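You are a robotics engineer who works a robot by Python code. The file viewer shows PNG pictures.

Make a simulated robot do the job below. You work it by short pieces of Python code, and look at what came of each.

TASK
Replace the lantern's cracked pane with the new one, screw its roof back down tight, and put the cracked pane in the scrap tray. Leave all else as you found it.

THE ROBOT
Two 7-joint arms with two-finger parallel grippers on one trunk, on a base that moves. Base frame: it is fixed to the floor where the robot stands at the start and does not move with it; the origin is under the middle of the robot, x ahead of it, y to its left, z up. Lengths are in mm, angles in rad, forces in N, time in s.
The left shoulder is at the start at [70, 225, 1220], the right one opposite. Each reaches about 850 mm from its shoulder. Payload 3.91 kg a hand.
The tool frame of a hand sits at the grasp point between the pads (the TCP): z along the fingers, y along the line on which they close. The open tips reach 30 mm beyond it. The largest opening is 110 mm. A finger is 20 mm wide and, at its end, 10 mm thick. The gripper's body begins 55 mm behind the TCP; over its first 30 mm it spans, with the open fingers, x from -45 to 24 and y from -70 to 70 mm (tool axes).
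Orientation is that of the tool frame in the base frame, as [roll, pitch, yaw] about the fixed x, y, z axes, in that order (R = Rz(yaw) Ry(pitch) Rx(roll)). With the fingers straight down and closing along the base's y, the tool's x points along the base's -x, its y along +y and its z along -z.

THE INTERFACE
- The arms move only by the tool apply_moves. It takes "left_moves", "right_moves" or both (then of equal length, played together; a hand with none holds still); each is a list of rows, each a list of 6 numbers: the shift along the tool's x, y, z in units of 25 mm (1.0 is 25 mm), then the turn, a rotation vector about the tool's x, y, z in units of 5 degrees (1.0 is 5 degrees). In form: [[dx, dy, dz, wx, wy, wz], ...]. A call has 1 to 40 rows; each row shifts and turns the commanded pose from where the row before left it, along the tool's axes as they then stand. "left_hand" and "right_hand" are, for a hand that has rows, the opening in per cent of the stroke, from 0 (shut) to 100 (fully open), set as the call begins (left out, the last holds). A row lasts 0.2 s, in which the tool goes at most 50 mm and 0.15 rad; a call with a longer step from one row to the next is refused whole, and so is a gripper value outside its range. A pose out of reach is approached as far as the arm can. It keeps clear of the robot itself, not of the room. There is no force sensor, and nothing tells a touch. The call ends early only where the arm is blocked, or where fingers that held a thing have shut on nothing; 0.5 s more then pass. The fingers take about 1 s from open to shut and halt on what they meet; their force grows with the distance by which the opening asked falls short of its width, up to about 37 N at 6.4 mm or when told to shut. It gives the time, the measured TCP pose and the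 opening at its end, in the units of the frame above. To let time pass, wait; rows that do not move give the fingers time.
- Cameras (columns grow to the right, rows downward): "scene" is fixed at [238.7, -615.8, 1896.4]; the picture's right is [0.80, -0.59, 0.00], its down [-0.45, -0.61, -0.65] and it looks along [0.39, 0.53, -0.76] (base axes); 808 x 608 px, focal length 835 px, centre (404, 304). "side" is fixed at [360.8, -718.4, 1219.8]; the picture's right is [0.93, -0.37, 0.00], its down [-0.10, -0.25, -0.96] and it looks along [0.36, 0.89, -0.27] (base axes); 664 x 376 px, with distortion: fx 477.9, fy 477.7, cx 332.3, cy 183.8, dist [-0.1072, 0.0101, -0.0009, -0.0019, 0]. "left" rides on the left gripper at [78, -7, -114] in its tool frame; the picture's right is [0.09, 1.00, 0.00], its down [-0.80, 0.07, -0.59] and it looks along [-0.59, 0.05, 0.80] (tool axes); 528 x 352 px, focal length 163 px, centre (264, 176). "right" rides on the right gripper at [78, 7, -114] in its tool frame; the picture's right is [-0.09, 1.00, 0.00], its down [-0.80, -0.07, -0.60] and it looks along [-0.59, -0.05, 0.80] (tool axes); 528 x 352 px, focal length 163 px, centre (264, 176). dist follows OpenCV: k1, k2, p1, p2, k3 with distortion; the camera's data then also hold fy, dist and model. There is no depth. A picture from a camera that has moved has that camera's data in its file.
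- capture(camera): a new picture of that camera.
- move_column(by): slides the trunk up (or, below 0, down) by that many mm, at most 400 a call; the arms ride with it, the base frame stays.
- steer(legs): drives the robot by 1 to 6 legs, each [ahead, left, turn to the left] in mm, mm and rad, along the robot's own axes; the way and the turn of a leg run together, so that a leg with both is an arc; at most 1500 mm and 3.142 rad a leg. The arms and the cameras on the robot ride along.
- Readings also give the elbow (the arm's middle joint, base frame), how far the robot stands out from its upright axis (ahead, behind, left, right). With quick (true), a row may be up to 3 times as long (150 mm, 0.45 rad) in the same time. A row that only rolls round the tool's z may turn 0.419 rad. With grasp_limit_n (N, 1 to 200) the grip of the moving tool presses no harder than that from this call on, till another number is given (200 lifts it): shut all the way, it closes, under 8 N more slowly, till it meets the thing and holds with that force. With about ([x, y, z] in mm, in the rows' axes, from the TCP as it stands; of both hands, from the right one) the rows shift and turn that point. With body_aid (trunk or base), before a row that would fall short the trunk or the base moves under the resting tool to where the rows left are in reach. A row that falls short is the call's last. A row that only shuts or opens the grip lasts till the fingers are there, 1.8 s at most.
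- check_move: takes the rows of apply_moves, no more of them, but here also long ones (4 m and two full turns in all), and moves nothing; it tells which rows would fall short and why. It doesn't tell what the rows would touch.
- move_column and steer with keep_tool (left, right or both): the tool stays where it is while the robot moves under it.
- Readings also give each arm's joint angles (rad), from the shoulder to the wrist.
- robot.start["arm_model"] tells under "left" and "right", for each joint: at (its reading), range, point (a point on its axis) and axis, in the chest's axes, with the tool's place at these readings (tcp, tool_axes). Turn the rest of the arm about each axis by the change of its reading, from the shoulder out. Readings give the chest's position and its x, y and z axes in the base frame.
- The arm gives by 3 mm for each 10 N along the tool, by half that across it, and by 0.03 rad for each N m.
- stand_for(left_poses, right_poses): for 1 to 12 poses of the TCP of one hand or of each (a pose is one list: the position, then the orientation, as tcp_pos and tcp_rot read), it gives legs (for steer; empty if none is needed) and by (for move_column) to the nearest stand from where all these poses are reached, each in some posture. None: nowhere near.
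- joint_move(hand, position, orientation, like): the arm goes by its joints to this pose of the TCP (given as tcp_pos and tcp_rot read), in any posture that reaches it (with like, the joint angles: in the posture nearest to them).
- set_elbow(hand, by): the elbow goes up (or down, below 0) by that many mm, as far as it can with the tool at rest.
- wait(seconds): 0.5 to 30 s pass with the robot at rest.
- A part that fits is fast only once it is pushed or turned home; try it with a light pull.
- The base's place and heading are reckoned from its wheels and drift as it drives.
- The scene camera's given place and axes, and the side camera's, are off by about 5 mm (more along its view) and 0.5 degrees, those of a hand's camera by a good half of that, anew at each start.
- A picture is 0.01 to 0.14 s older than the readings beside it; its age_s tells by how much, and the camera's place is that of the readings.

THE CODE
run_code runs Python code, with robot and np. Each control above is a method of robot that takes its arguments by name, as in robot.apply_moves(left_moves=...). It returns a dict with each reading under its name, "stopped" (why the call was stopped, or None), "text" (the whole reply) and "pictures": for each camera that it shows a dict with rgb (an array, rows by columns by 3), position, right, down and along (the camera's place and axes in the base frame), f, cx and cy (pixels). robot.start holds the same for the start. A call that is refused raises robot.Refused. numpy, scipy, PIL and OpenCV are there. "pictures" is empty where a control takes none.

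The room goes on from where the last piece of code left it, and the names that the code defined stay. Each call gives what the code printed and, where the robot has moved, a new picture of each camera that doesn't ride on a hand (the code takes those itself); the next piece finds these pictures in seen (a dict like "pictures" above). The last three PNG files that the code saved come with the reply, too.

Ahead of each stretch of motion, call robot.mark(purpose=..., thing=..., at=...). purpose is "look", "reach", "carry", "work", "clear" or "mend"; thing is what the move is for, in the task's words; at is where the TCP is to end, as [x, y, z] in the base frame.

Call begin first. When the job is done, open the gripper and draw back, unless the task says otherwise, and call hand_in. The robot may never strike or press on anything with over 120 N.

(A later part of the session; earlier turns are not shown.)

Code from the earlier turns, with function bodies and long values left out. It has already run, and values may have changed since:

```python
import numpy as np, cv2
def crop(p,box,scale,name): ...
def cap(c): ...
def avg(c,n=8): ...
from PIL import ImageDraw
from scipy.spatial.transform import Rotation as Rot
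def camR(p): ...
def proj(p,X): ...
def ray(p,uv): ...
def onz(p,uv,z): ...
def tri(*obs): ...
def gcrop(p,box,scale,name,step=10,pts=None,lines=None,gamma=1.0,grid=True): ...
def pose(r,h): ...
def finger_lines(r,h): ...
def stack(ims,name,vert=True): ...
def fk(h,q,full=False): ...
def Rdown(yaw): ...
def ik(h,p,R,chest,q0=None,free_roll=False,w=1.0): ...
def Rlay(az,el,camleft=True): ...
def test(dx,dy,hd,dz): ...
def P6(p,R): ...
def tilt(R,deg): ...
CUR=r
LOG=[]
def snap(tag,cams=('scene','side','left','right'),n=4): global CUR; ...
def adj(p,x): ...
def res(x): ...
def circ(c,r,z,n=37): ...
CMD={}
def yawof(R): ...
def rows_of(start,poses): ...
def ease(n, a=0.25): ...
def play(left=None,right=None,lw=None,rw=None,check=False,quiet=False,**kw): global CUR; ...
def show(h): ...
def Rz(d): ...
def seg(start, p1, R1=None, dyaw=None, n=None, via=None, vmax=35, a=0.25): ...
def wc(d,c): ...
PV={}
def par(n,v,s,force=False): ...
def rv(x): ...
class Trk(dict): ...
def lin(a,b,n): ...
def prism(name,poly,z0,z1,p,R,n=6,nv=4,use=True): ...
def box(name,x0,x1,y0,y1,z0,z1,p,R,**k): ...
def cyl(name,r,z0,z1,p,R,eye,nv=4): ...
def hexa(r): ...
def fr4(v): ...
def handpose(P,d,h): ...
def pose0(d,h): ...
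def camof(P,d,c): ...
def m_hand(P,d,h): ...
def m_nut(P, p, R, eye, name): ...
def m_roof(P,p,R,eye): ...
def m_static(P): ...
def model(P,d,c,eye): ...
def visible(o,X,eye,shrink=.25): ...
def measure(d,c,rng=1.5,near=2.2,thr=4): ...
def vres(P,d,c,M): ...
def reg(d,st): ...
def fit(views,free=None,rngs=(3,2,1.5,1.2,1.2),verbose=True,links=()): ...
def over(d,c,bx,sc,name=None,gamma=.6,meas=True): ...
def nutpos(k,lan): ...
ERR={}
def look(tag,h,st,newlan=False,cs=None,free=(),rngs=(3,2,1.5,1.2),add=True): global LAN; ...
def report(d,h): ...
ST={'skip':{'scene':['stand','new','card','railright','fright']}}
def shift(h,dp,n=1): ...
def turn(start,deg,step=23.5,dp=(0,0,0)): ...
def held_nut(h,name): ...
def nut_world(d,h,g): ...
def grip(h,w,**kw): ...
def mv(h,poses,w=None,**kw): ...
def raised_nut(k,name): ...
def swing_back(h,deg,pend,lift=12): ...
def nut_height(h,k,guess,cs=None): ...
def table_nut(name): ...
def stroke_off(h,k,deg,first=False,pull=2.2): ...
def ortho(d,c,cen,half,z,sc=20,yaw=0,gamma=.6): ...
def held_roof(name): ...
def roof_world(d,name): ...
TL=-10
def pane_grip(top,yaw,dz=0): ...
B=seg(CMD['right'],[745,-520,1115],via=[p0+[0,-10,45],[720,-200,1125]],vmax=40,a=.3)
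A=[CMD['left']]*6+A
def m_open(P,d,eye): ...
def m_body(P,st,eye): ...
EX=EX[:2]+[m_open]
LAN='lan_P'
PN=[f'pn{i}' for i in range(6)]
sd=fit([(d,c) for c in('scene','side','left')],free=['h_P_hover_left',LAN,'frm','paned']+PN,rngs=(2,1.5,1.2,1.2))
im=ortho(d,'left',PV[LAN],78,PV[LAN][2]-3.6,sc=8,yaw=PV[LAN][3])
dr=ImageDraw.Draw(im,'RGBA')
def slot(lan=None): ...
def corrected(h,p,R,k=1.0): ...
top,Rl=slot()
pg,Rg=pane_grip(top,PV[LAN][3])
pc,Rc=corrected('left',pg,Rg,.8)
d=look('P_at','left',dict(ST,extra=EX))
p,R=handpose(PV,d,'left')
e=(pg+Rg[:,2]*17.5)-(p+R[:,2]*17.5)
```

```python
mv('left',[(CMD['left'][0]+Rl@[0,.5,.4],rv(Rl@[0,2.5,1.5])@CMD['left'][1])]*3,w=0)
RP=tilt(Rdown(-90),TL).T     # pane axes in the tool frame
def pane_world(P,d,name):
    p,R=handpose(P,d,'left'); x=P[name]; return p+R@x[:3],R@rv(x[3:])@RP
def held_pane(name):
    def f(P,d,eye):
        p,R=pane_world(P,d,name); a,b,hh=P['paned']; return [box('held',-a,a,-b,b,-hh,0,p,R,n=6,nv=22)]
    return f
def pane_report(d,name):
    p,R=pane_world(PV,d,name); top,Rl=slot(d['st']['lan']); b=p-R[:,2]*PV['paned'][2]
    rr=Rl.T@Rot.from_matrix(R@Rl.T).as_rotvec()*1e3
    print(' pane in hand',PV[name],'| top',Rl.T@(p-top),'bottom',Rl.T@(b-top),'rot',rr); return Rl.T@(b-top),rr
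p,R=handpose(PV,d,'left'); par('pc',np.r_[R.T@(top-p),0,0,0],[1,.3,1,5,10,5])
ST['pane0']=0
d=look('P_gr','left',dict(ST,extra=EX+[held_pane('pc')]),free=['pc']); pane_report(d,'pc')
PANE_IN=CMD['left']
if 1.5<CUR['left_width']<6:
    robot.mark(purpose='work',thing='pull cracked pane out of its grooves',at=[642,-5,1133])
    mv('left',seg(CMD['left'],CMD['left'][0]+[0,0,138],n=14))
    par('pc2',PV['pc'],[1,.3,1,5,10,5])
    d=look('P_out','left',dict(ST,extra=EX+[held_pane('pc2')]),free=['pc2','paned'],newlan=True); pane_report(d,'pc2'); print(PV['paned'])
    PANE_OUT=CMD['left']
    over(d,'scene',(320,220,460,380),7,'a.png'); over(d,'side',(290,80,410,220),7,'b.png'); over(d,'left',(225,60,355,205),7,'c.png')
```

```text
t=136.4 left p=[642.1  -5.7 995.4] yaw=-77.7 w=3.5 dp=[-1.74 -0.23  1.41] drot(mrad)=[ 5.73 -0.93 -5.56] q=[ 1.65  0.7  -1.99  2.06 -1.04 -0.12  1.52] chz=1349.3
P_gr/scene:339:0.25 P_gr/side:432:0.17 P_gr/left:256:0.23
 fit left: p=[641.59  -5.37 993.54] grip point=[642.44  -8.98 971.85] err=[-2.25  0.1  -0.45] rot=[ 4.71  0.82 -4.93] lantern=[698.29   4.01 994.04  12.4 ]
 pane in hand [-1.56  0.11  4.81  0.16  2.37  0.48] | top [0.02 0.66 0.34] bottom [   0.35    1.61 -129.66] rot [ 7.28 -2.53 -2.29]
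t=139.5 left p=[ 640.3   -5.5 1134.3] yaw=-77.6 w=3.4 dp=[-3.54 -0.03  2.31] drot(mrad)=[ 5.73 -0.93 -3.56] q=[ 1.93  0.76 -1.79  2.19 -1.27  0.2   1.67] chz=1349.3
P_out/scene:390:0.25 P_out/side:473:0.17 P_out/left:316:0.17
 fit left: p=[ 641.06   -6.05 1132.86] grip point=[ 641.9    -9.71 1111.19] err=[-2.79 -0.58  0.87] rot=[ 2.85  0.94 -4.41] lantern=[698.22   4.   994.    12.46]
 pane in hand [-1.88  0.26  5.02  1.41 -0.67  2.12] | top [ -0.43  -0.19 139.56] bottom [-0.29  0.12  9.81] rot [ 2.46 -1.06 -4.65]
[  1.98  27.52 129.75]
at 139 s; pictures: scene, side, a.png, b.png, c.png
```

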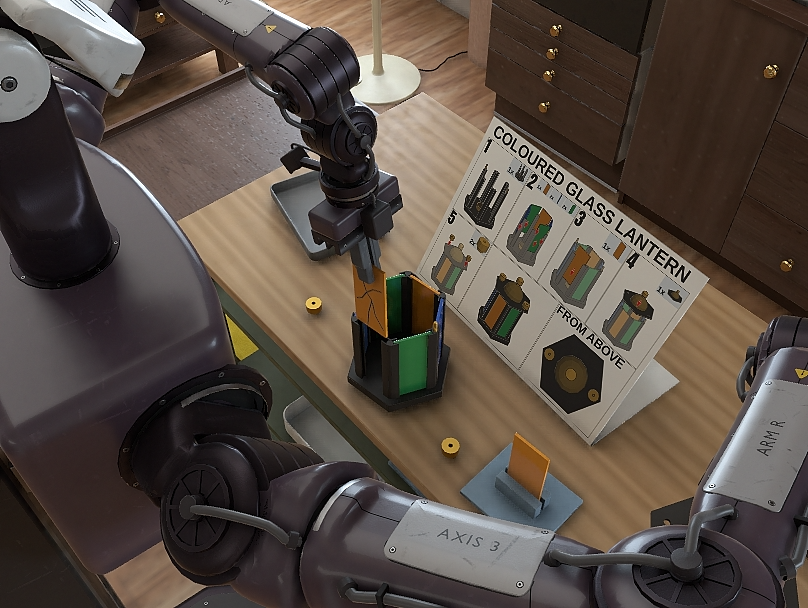

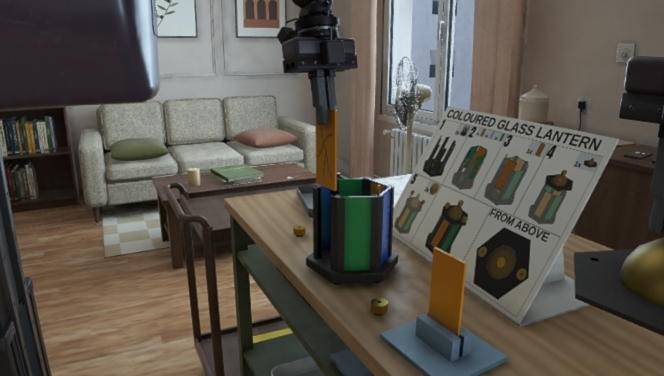

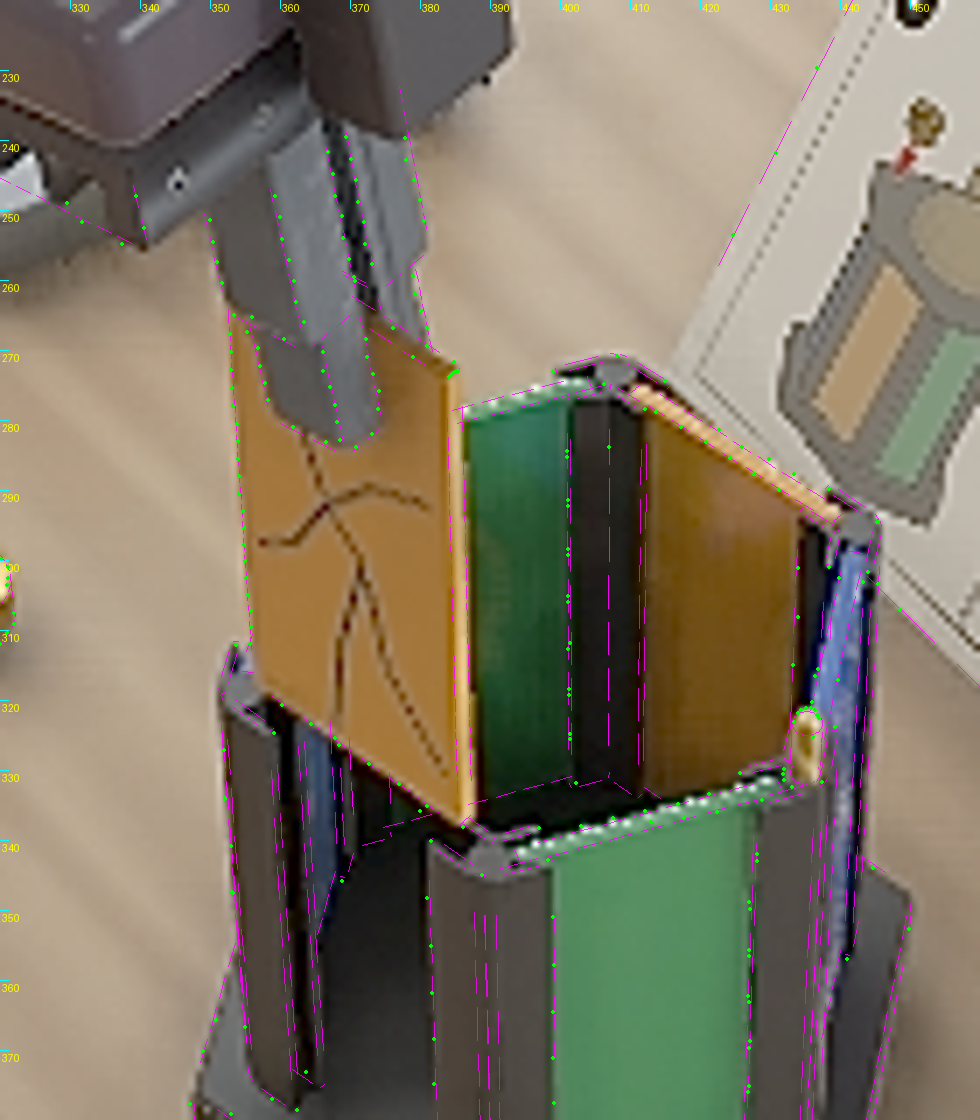

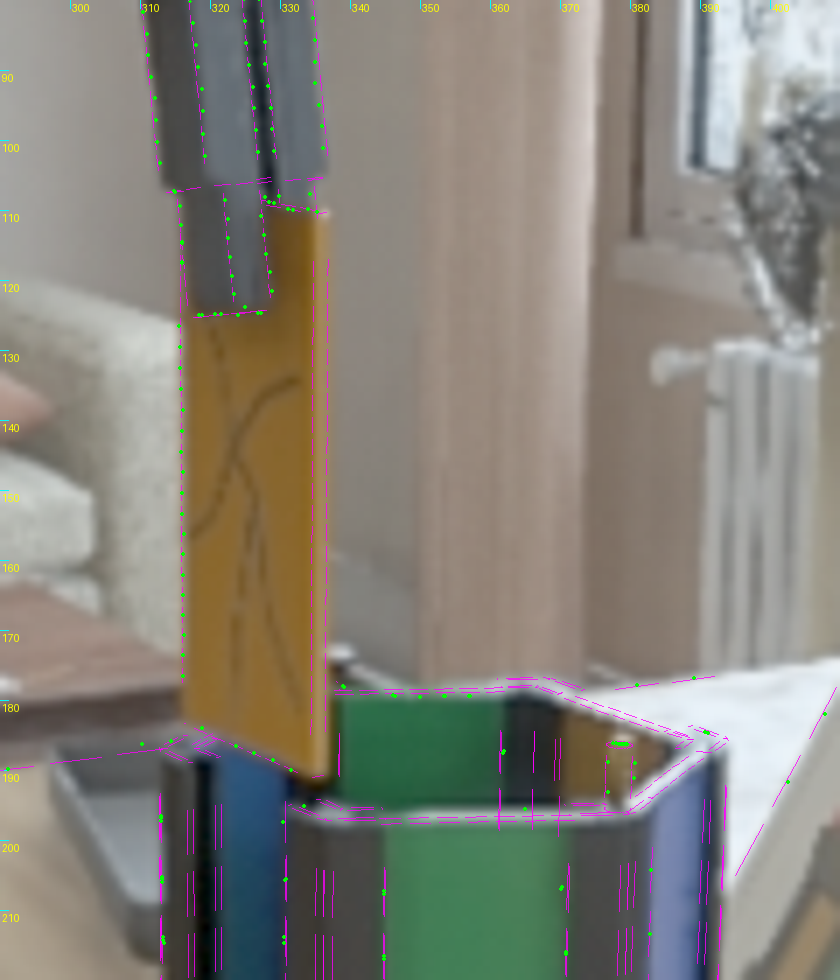

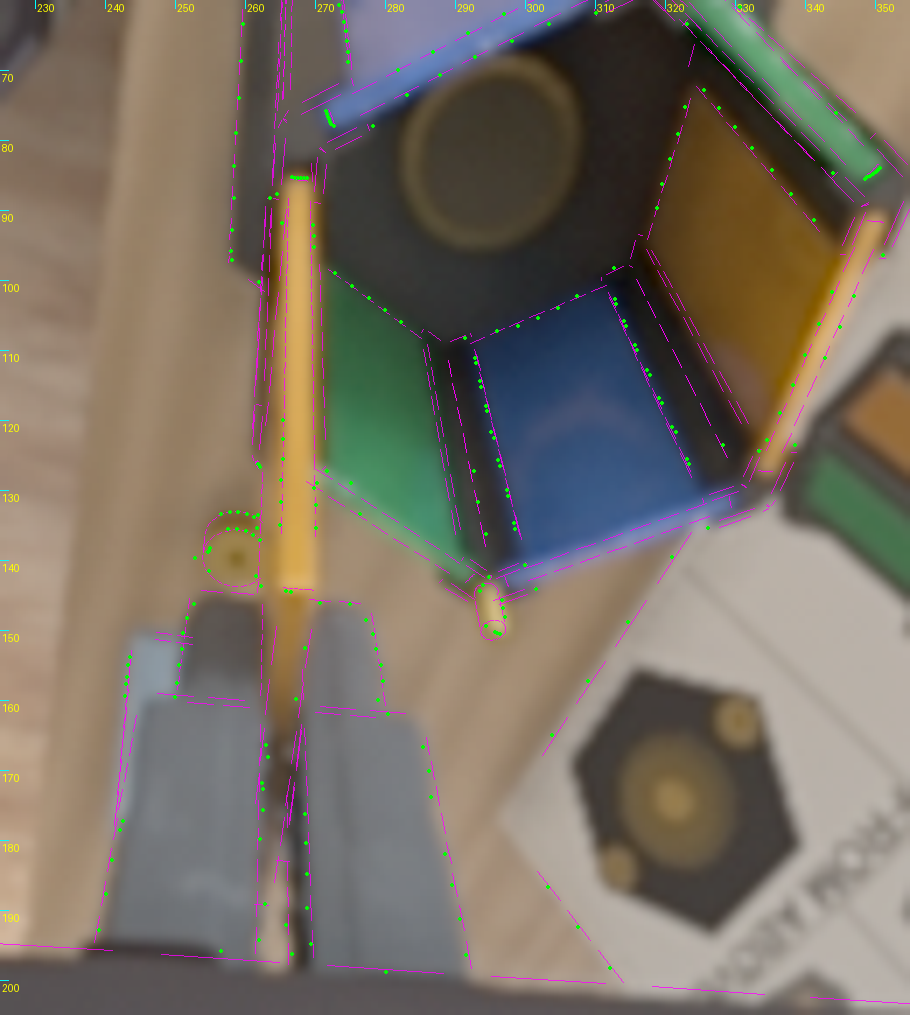

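```python
def gridim(im,half,sc,cen,step=20):
    dr=ImageDraw.Draw(im,'RGBA')
    for v in range(-half//step*step,half,step):
        k=(half-v)*sc; dr.line([(k,0),(k,im.height)],fill=(0,255,255,40)); dr.line([(0,k),(im.width,k)],fill=(0,255,255,40)); dr.text((k,0),str(v+cen[1])); dr.text((0,k),str(v+cen[0]))
    return im
dd={x['tag']:x for x in LOG}
cen=(800,370)
stack([gridim(ortho(dd[t],c,cen,140,863,sc=2),140,2,cen,40) for t,c in(('stand','scene'),('stand','left'),('stand','right'))],'a.png',vert=False)
gcrop(dd['R_t1']['side'],(240,0,450,160),5,'b.png',gamma=.5,grid=False)
gcrop(dd['P_out']['scene'],(265,60,425,290),5,'c.png',gamma=.5,grid=False)
```

```text
at 139 s; pictures: a.png, b.png, c.png
```

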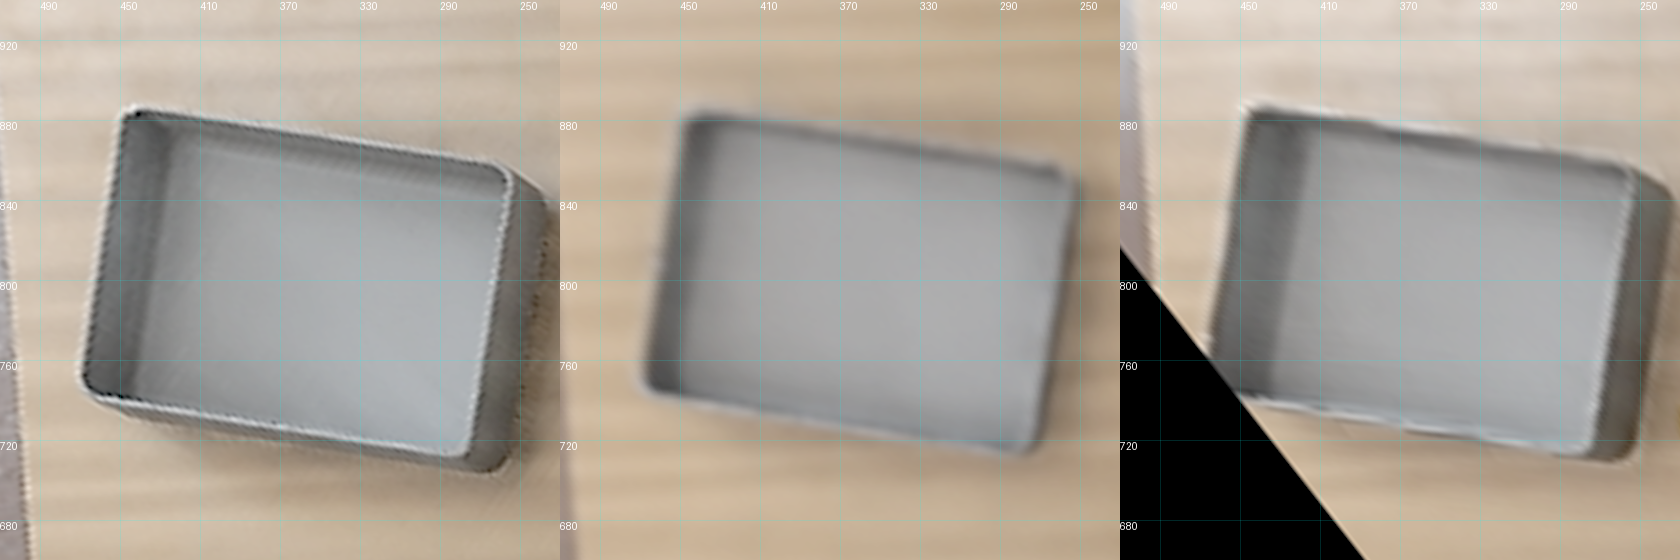

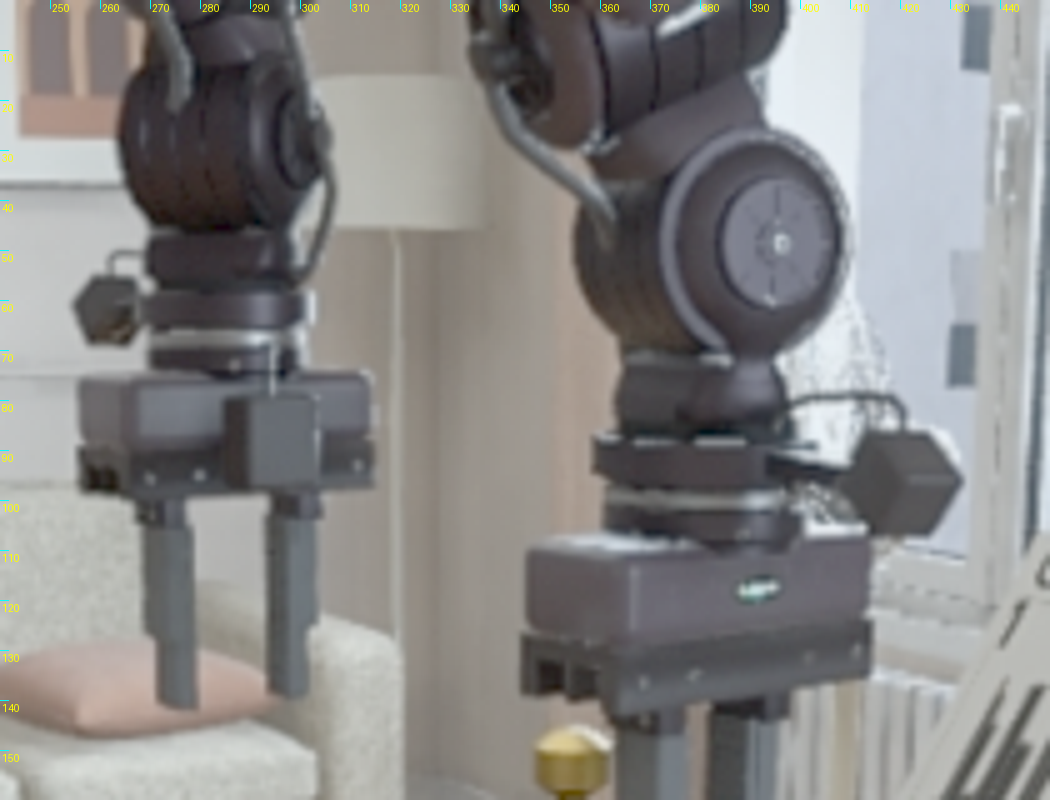

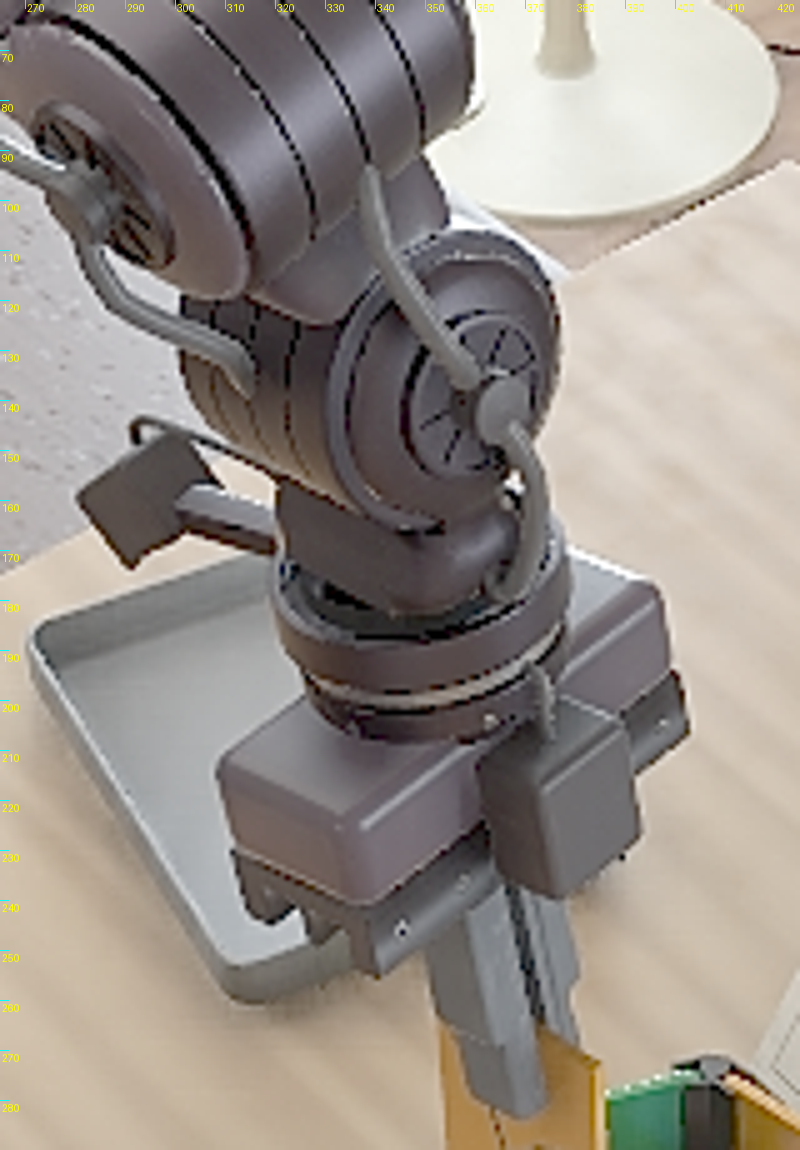

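```python
x=PV['pc2']; Rtp=rv(x[3:])@RP; bt=x[:3]-Rtp[:,2]*PV['paned'][2]   # pane's bottom edge in the tool frame
AZ=52; u=np.array([np.cos(np.radians(AZ)),np.sin(np.radians(AZ)),0]); lat=np.array([-u[1],u[0],0])
def lay_R(el):
    e=np.radians(el); zp=-u*np.cos(e)+np.array([0,0,np.sin(e)]); return np.array([np.cross(lat,zp),lat,zp]).T@Rtp.T
edge=np.array([799.3,362.5,843])+72*u
RL=lay_R(23); pL=edge-RL@bt; print(pL,RL[:,2])
p0,R0=CMD['left']; e=pL+[1.5,0,14]
A=seg(CMD['left'],e,via=[p0+[0,10,70],[680,250,1190],e+[0,0,170]],n=22,a=.25)
rvv=Rot.from_matrix(R0.T@RL).as_rotvec(); fr=np.r_[np.zeros(4),ease(14,.25),np.ones(4)]
A=[(a[0],R0@Rot.from_rotvec(rvv*f).as_matrix()) for a,f in zip(A,fr)]
q=CUR['left_joint angles']; ch=np.array(CUR['chest position'])+[5.6,.85,-3.2]
for p,R in A[1::2]:
    q,er,m=ik('left',p,R,ch,q); J=fk('left',q,True)[2]+ch; print(p.round(),'edge',(p+R@bt).round(),'j6',J[5].round(),'j5',J[4].round(),'elbow',J[3].round(),round(er,1))
print(np.abs(rows_of(CMD['left'],A)).max(0),np.linalg.norm(rvv)*np.diff(fr).max())
r=play(left=A,check=True)
```

```text
[765.27 323.37 895.25] [ 0.69  0.61 -0.38]
[ 644.   -2. 1143.] edge [ 645.   -4. 1008.] j6 [ 637.   30. 1330.] j5 [ 612.   41. 1400.] elbow [ 532.  307. 1465.] 0.0
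[ 649.   26. 1162.] edge [ 650.   23. 1028.] j6 [ 641.   58. 1349.] j5 [ 612.   65. 1418.] elbow [ 509.  326. 1471.] 0.0
[ 660.   81. 1171.] edge [ 669.   83. 1037.] j6 [ 642.  106. 1358.] j5 [ 612.  108. 1427.] elbow [ 475.  356. 1465.] 0.0
[ 677.  141. 1163.] edge [ 706.  159. 1033.] j6 [ 627.  144. 1347.] j5 [ 601.  142. 1417.] elbow [ 446.  380. 1446.] 0.0
[ 696.  197. 1143.] edge [ 746.  235. 1024.] j6 [ 614.  171. 1312.] j5 [ 597.  171. 1385.] elbow [ 427.  399. 1410.] 0.0
[ 718.  247. 1111.] edge [ 783.  304. 1008.] j6 [ 610.  190. 1256.] j5 [ 603.  200. 1330.] elbow [ 412.  410. 1362.] 0.0
[ 738.  285. 1066.] edge [813. 362. 985.] j6 [ 614.  200. 1180.] j5 [ 596.  239. 1242.] elbow [ 378.  415. 1298.] 0.0
[ 755.  310. 1010.] edge [834. 402. 951.] j6 [ 624.  202. 1094.] j5 [ 554.  227. 1082.] elbow [ 382.  396. 1235.] 0.0
[764. 321. 955.] edge [843. 417. 903.] j6 [ 632.  205. 1028.] j5 [ 561.  224. 1016.] elbow [ 405.  374. 1202.] 0.0
[767. 323. 921.] edge [845. 419. 868.] j6 [635. 208. 994.] j5 [561. 219. 984.] elbow [ 397.  358. 1173.] 0.0
[767. 323. 909.] edge [845. 419. 857.] j6 [635. 208. 982.] j5 [561. 215. 973.] elbow [ 389.  348. 1158.] 0.0
[1.1  0.91 1.18 1.31 0.44 0.44] 0.1263963775852808
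every row is in reach
at 139 s; pictures: scene, side
```

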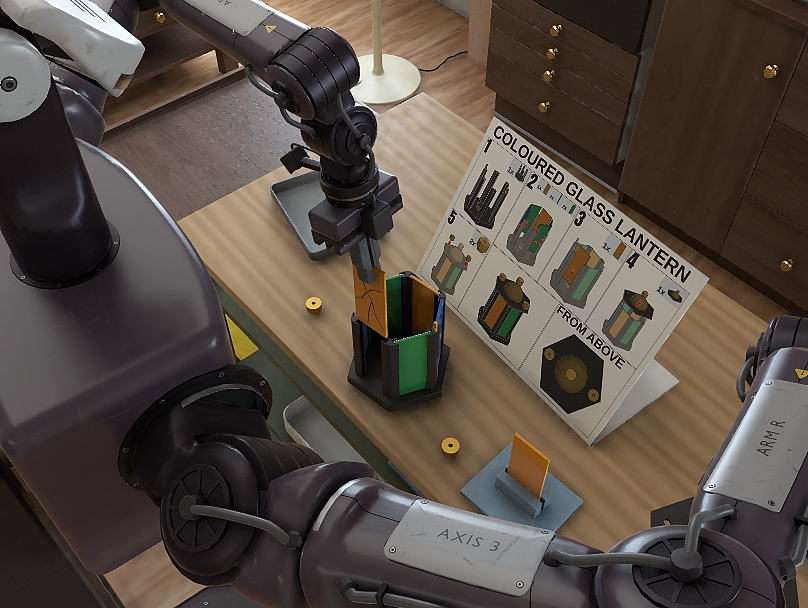

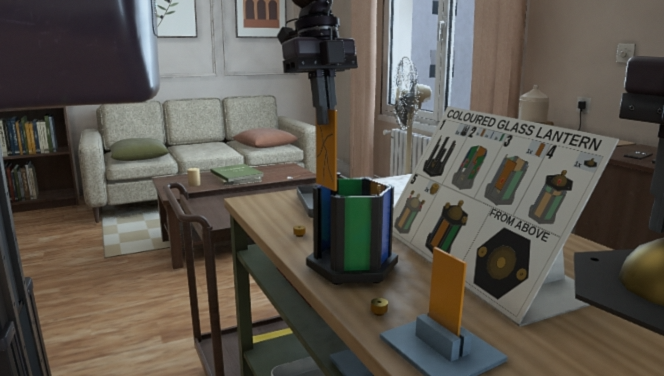

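```python
robot.mark(purpose='carry',thing='cracked pane to the scrap tray',at=[765,323,895])
mv('left',A)
par('pc3',PV['pc2'],[1,.5,1,10,20,10])
d=look('T_over','left',dict(ST,extra=EX+[held_pane('pc3')]),free=['pc3'],add=False)
p,R=pane_world(PV,d,'pc3'); b=p-R[:,2]*PV['paned'][2]; print(PV['pc3'],b,b+R[:,1]*27.5,b-R[:,1]*27.5,edge)
over(d,'scene',(200,140,400,330),5,'a.png',meas=False); gcrop(d['side'],(220,110,350,250),7,'b.png',gamma=.6,grid=False); crop(d['left'],(0,0,528,230),2.5,'c.png')
```

```text
t=144.1 left p=[766.8 323.4 911.5] yaw=-38.4 w=3.4 dp=[0.03 0.03 2.25] drot(mrad)=[-0.55  2.97 -9.07] q=[ 1.38  0.9  -2.49  1.63  0.1  -1.29  1.  ] chz=1349.0
T_over/scene:372:0.25 T_over/side:369:0.17 T_over/left:113:0.17
 fit left: p=[766.21 322.23 910.38] grip point=[781.58 335.44 901.83] err=[-0.56 -1.14  1.13] rot=[-2.86  5.12 -9.95] lantern=[698.22   4.   994.    12.46]
[-1.62  0.36  4.96  0.24 -6.51  5.93] [845.7  416.95 857.76] [824.32 434.25 857.85] [867.09 399.66 857.68] [843.63 419.24 843.  ]
at 144 s; pictures: scene, side, a.png, b.png, c.png
```

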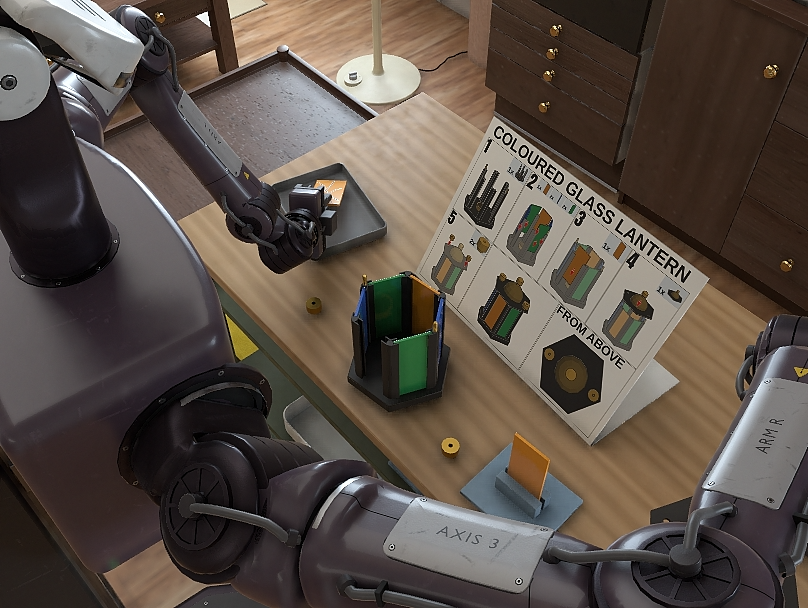

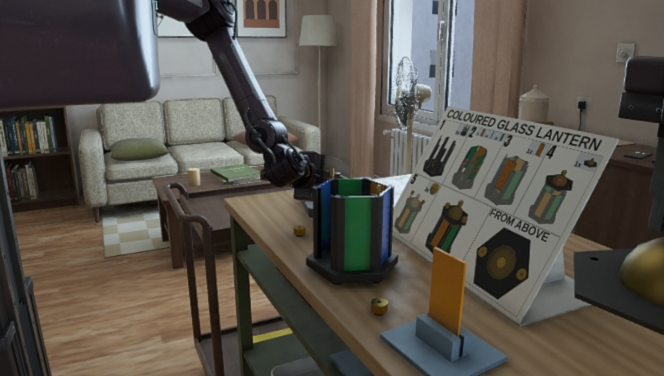

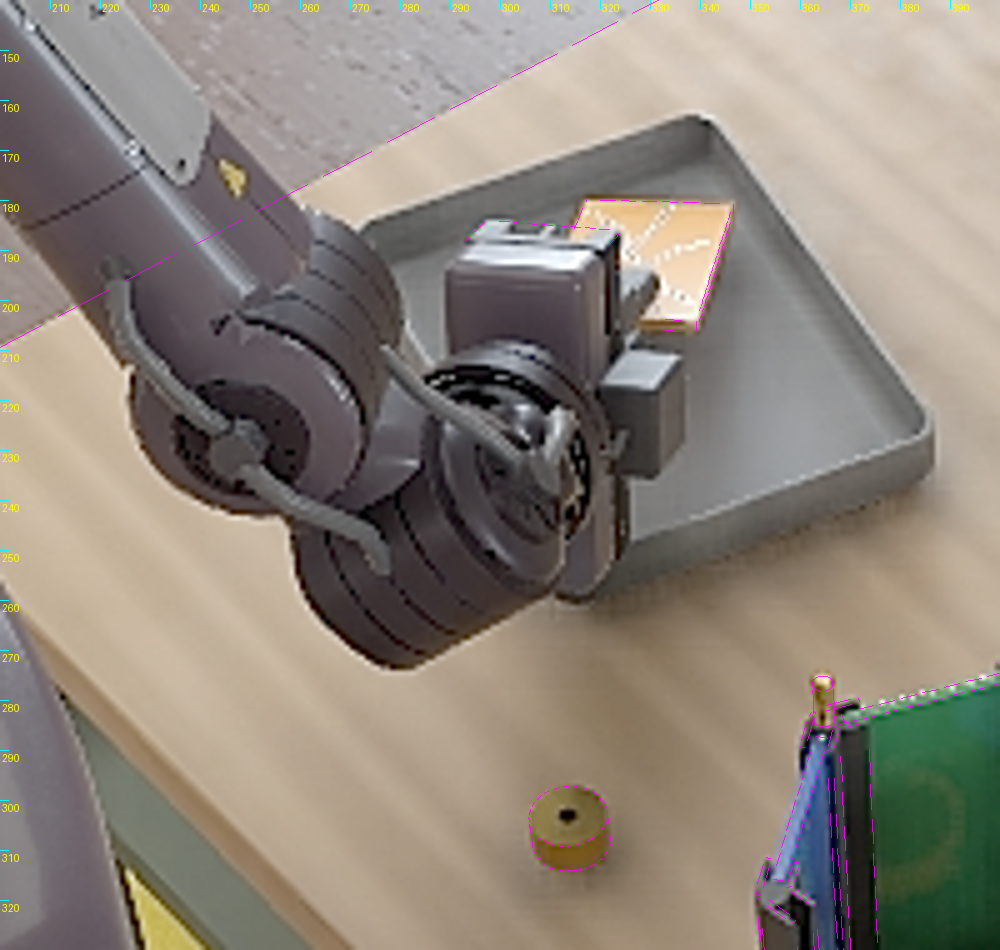

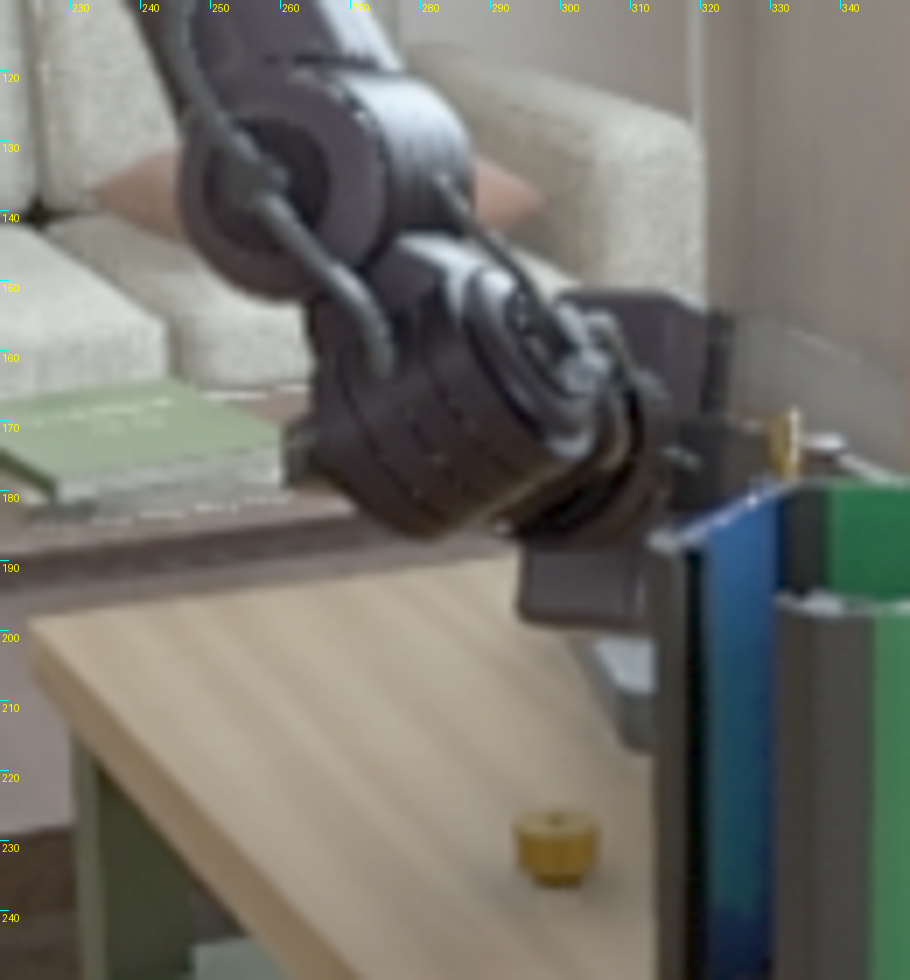

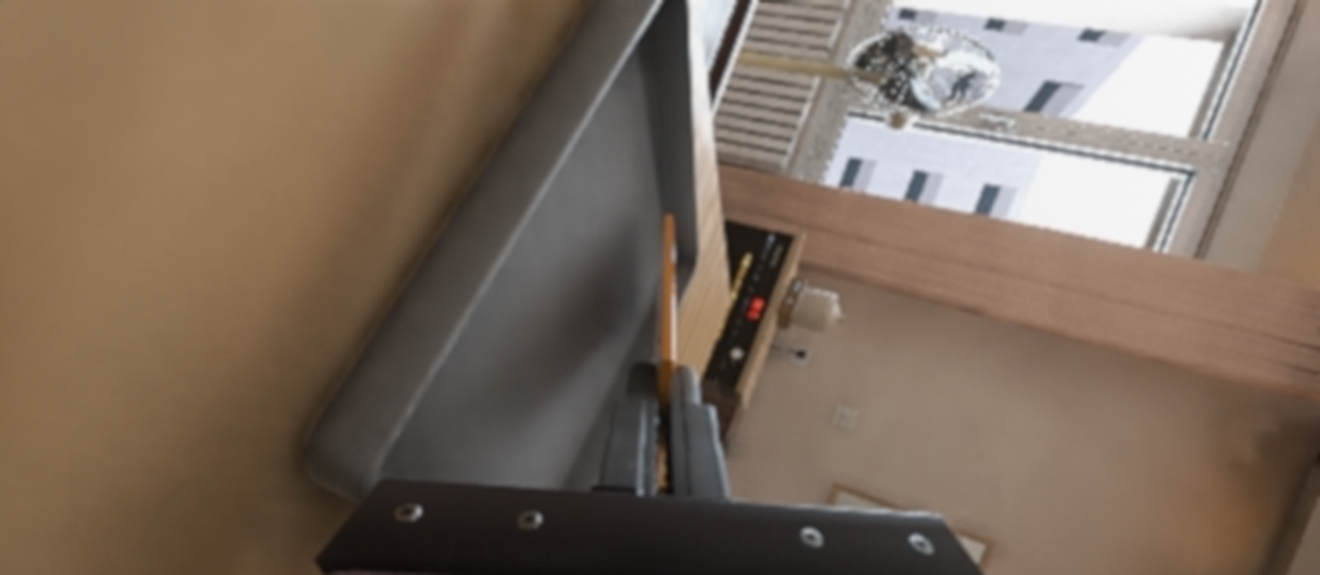

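```python
p1=CMD['left'][0]+[-3,2,-15]; R1=CMD['left'][1]; sg=-np.sign(R1[2,1])
Rt_=Rz(-9); tc=np.array([799.3,362.5,0])
def tray_pts(p,R,w):
    P_=np.array([[x,sg*y,z] for x in(-10,10) for y,z in((w/2+11,30),(w/2+15,1),(w/2+16,-30),(w/2+17,-55))]+[[x,sg*55,-55.5] for x in(-23,23)])
    return (p+ERR['left'][0]+P_@R.T-tc)@Rt_
print(tray_pts(p1,R1,44))
mv('left',seg(CMD['left'],p1,n=4))
robot.mark(purpose='clear',thing='cracked pane',at=[745,295,900])
grip('left',44)
d=snap('T_open',('scene','left'))
gcrop(d['scene'],(250,150,400,280),6,'a.png',gamma=.7,grid=False); crop(d['left'],(100,0,400,230),4,'c.png')
```

```text
[[ -10.25  -39.61  854.18]
 [ -28.14  -61.55  861.62]
 [ -46.65  -83.89  872.59]
 [ -61.61 -101.97  881.26]
 [ -25.94  -27.29  852.79]
 [ -43.83  -49.23  860.23]
 [ -62.34  -71.57  871.2 ]
 [ -77.31  -89.65  879.86]
 [ -54.7  -115.81  867.62]
 [ -90.79  -87.47  864.42]]
t=145.3 left p=[763.1 326.2 897.5] yaw=-38.6 w=3.4 dp=[-0.67  0.83  3.25] drot(mrad)=[ 7.73 -1.6  -7.46] q=[ 1.33  0.87 -2.49  1.58  0.12 -1.29  1.02] chz=1349.0
t=146.3 left p=[763.7 325.7 895.7] yaw=-38.6 w=44.6 dp=[-0.07  0.33  1.45] drot(mrad)=[ 5.03  1.34 -6.73] q=[ 1.33  0.87 -2.49  1.58  0.12 -1.29  1.01] chz=1349.0
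at 146 s; pictures: scene, side, a.png, c.png
```

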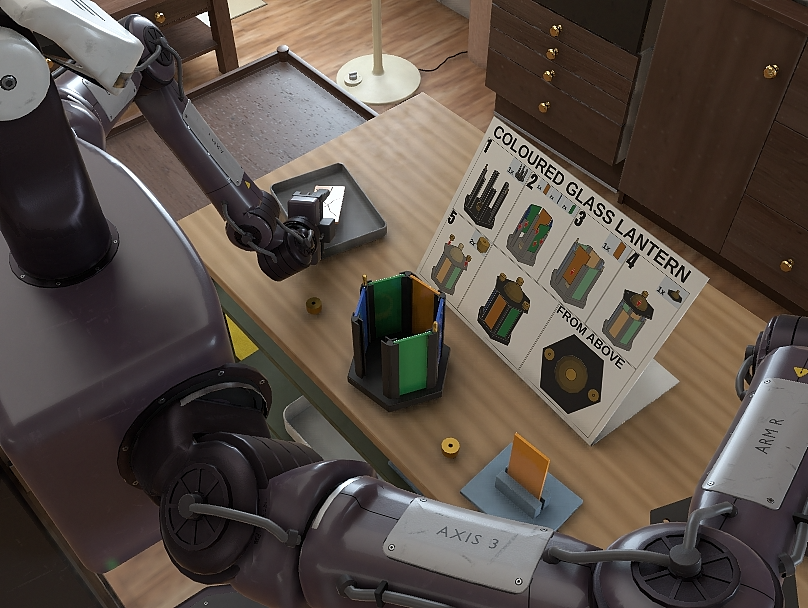

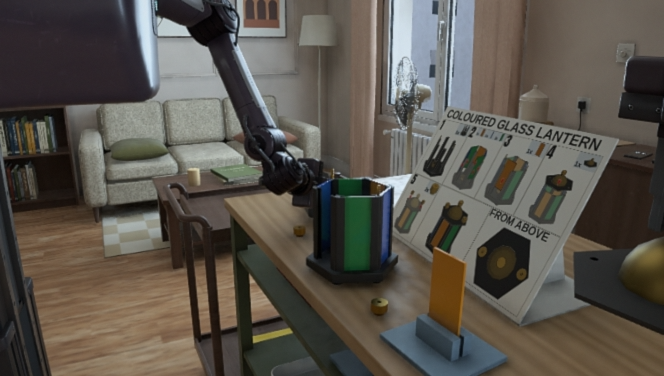

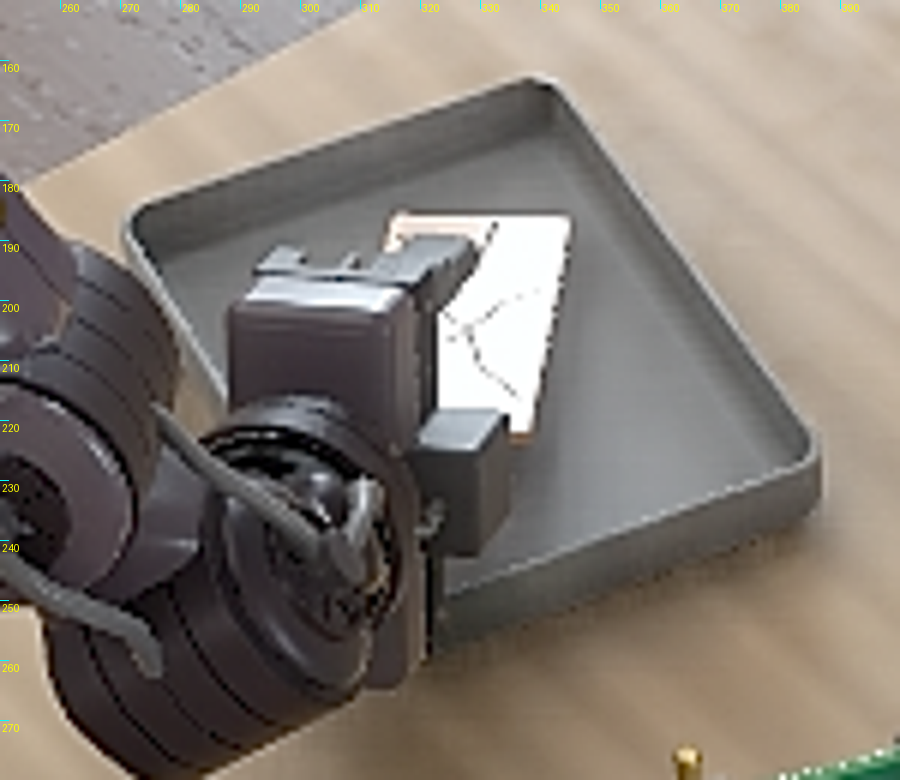

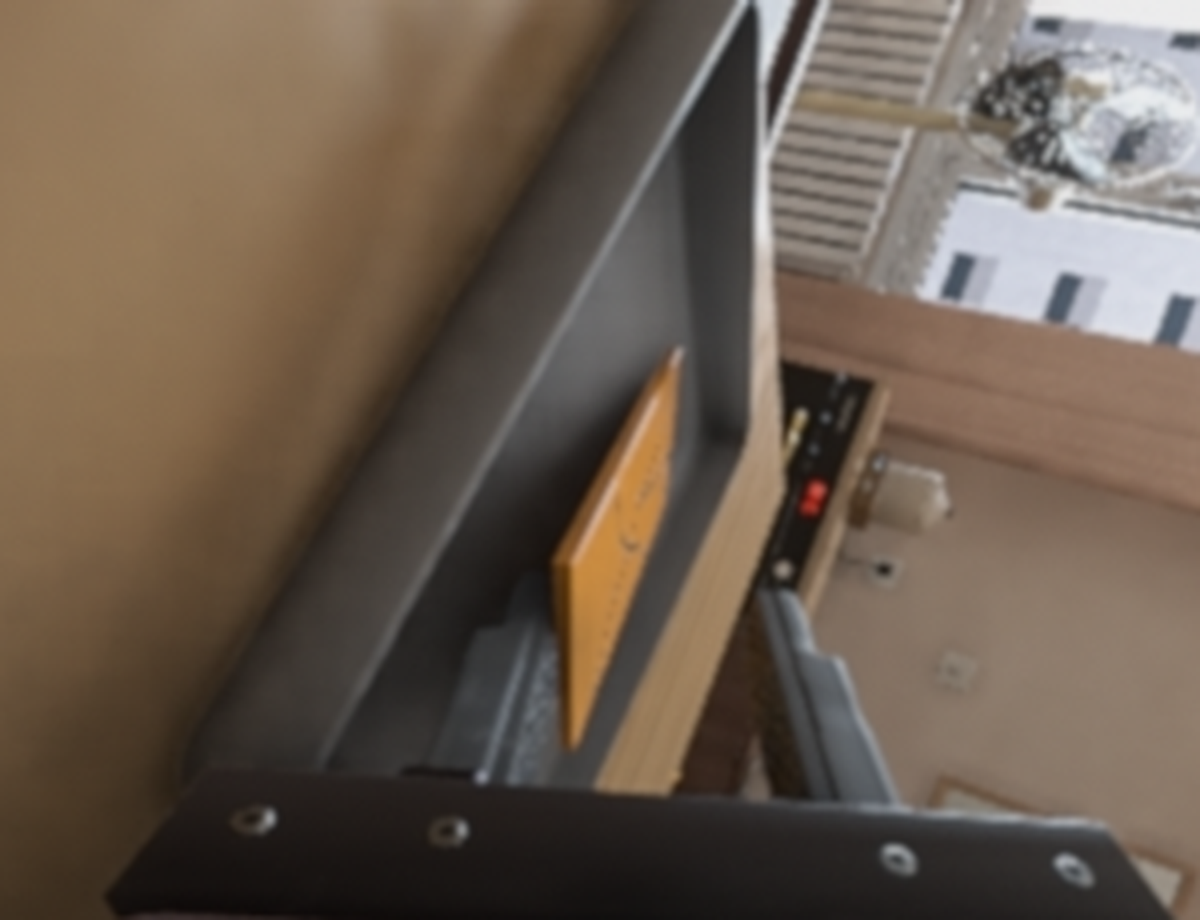

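```python
p1,R1=CMD['left']; tip=np.array([0,sg*33,30]); t0_=p1+R1@tip
A=[]
for f in ease(8,.25):
    R=lay_R(23+39*f); t=t0_-u*34*f**1.2+[0,0,-6.5*f]; A.append((t-R@tip,R))
for p,R in A:
    Q=tray_pts(p,R,44.6); zs=[]
    for k in(0,4):
        Ln=np.concatenate([np.linspace(Q[k+i],Q[k+i+1],20) for i in range(3)]); o=(Ln[:,0]<-68)|(Ln[:,1]<-93)
        if o.any(): zs.append(Ln[o][:,2].min())
    print(Q[0],Q[4],np.round(zs,1),Q[8:,2])
mv('left',A)
d=snap('T_slid',('scene','left'))
gcrop(d['scene'],(250,150,400,280),6,'a.png',gamma=.7,grid=False); crop(d['left'],(100,0,400,230),4,'c.png')
```

```text
[-10.66 -40.35 853.68] [-26.38 -28.07 852.2 ] [878.6 876.1] [869.89 866.48]
[-12.2  -43.12 853.01] [-27.98 -30.96 851.27] [883.  880.1] [876.61 872.6 ]
[-14.65 -47.55 852.11] [-30.53 -35.57 850.04] [888.5 885. ] [885.28 880.53]
[-17.36 -52.45 851.2 ] [-33.37 -40.69 848.83] [892.4 889.2] [893.53 888.08]
[-20.27 -57.68 850.27] [-36.41 -46.17 847.63] [896.2 891.7] [901.21 895.14]
[-23.31 -63.17 849.34] [-39.61 -51.94 846.46] [899.3 894.4] [908.23 901.61]
[-25.68 -67.44 848.62] [-42.09 -56.42 845.59] [900.8 896.6] [912.99 906.02]
[-26.48 -68.88 848.38] [-42.94 -57.95 845.31] [901.5 896.2] [914.47 907.4 ]
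t=148.4 left p=[760.3 322.5 890.5] yaw=-38.4 w=44.6 dp=[-0.74  0.63  3.05] drot(mrad)=[ 1.84  4.23 -7.22] q=[ 1.25  1.16 -1.93  1.59 -0.58 -0.55  1.16] chz=1350.7
at 148 s; pictures: scene, side, a.png, c.png
```

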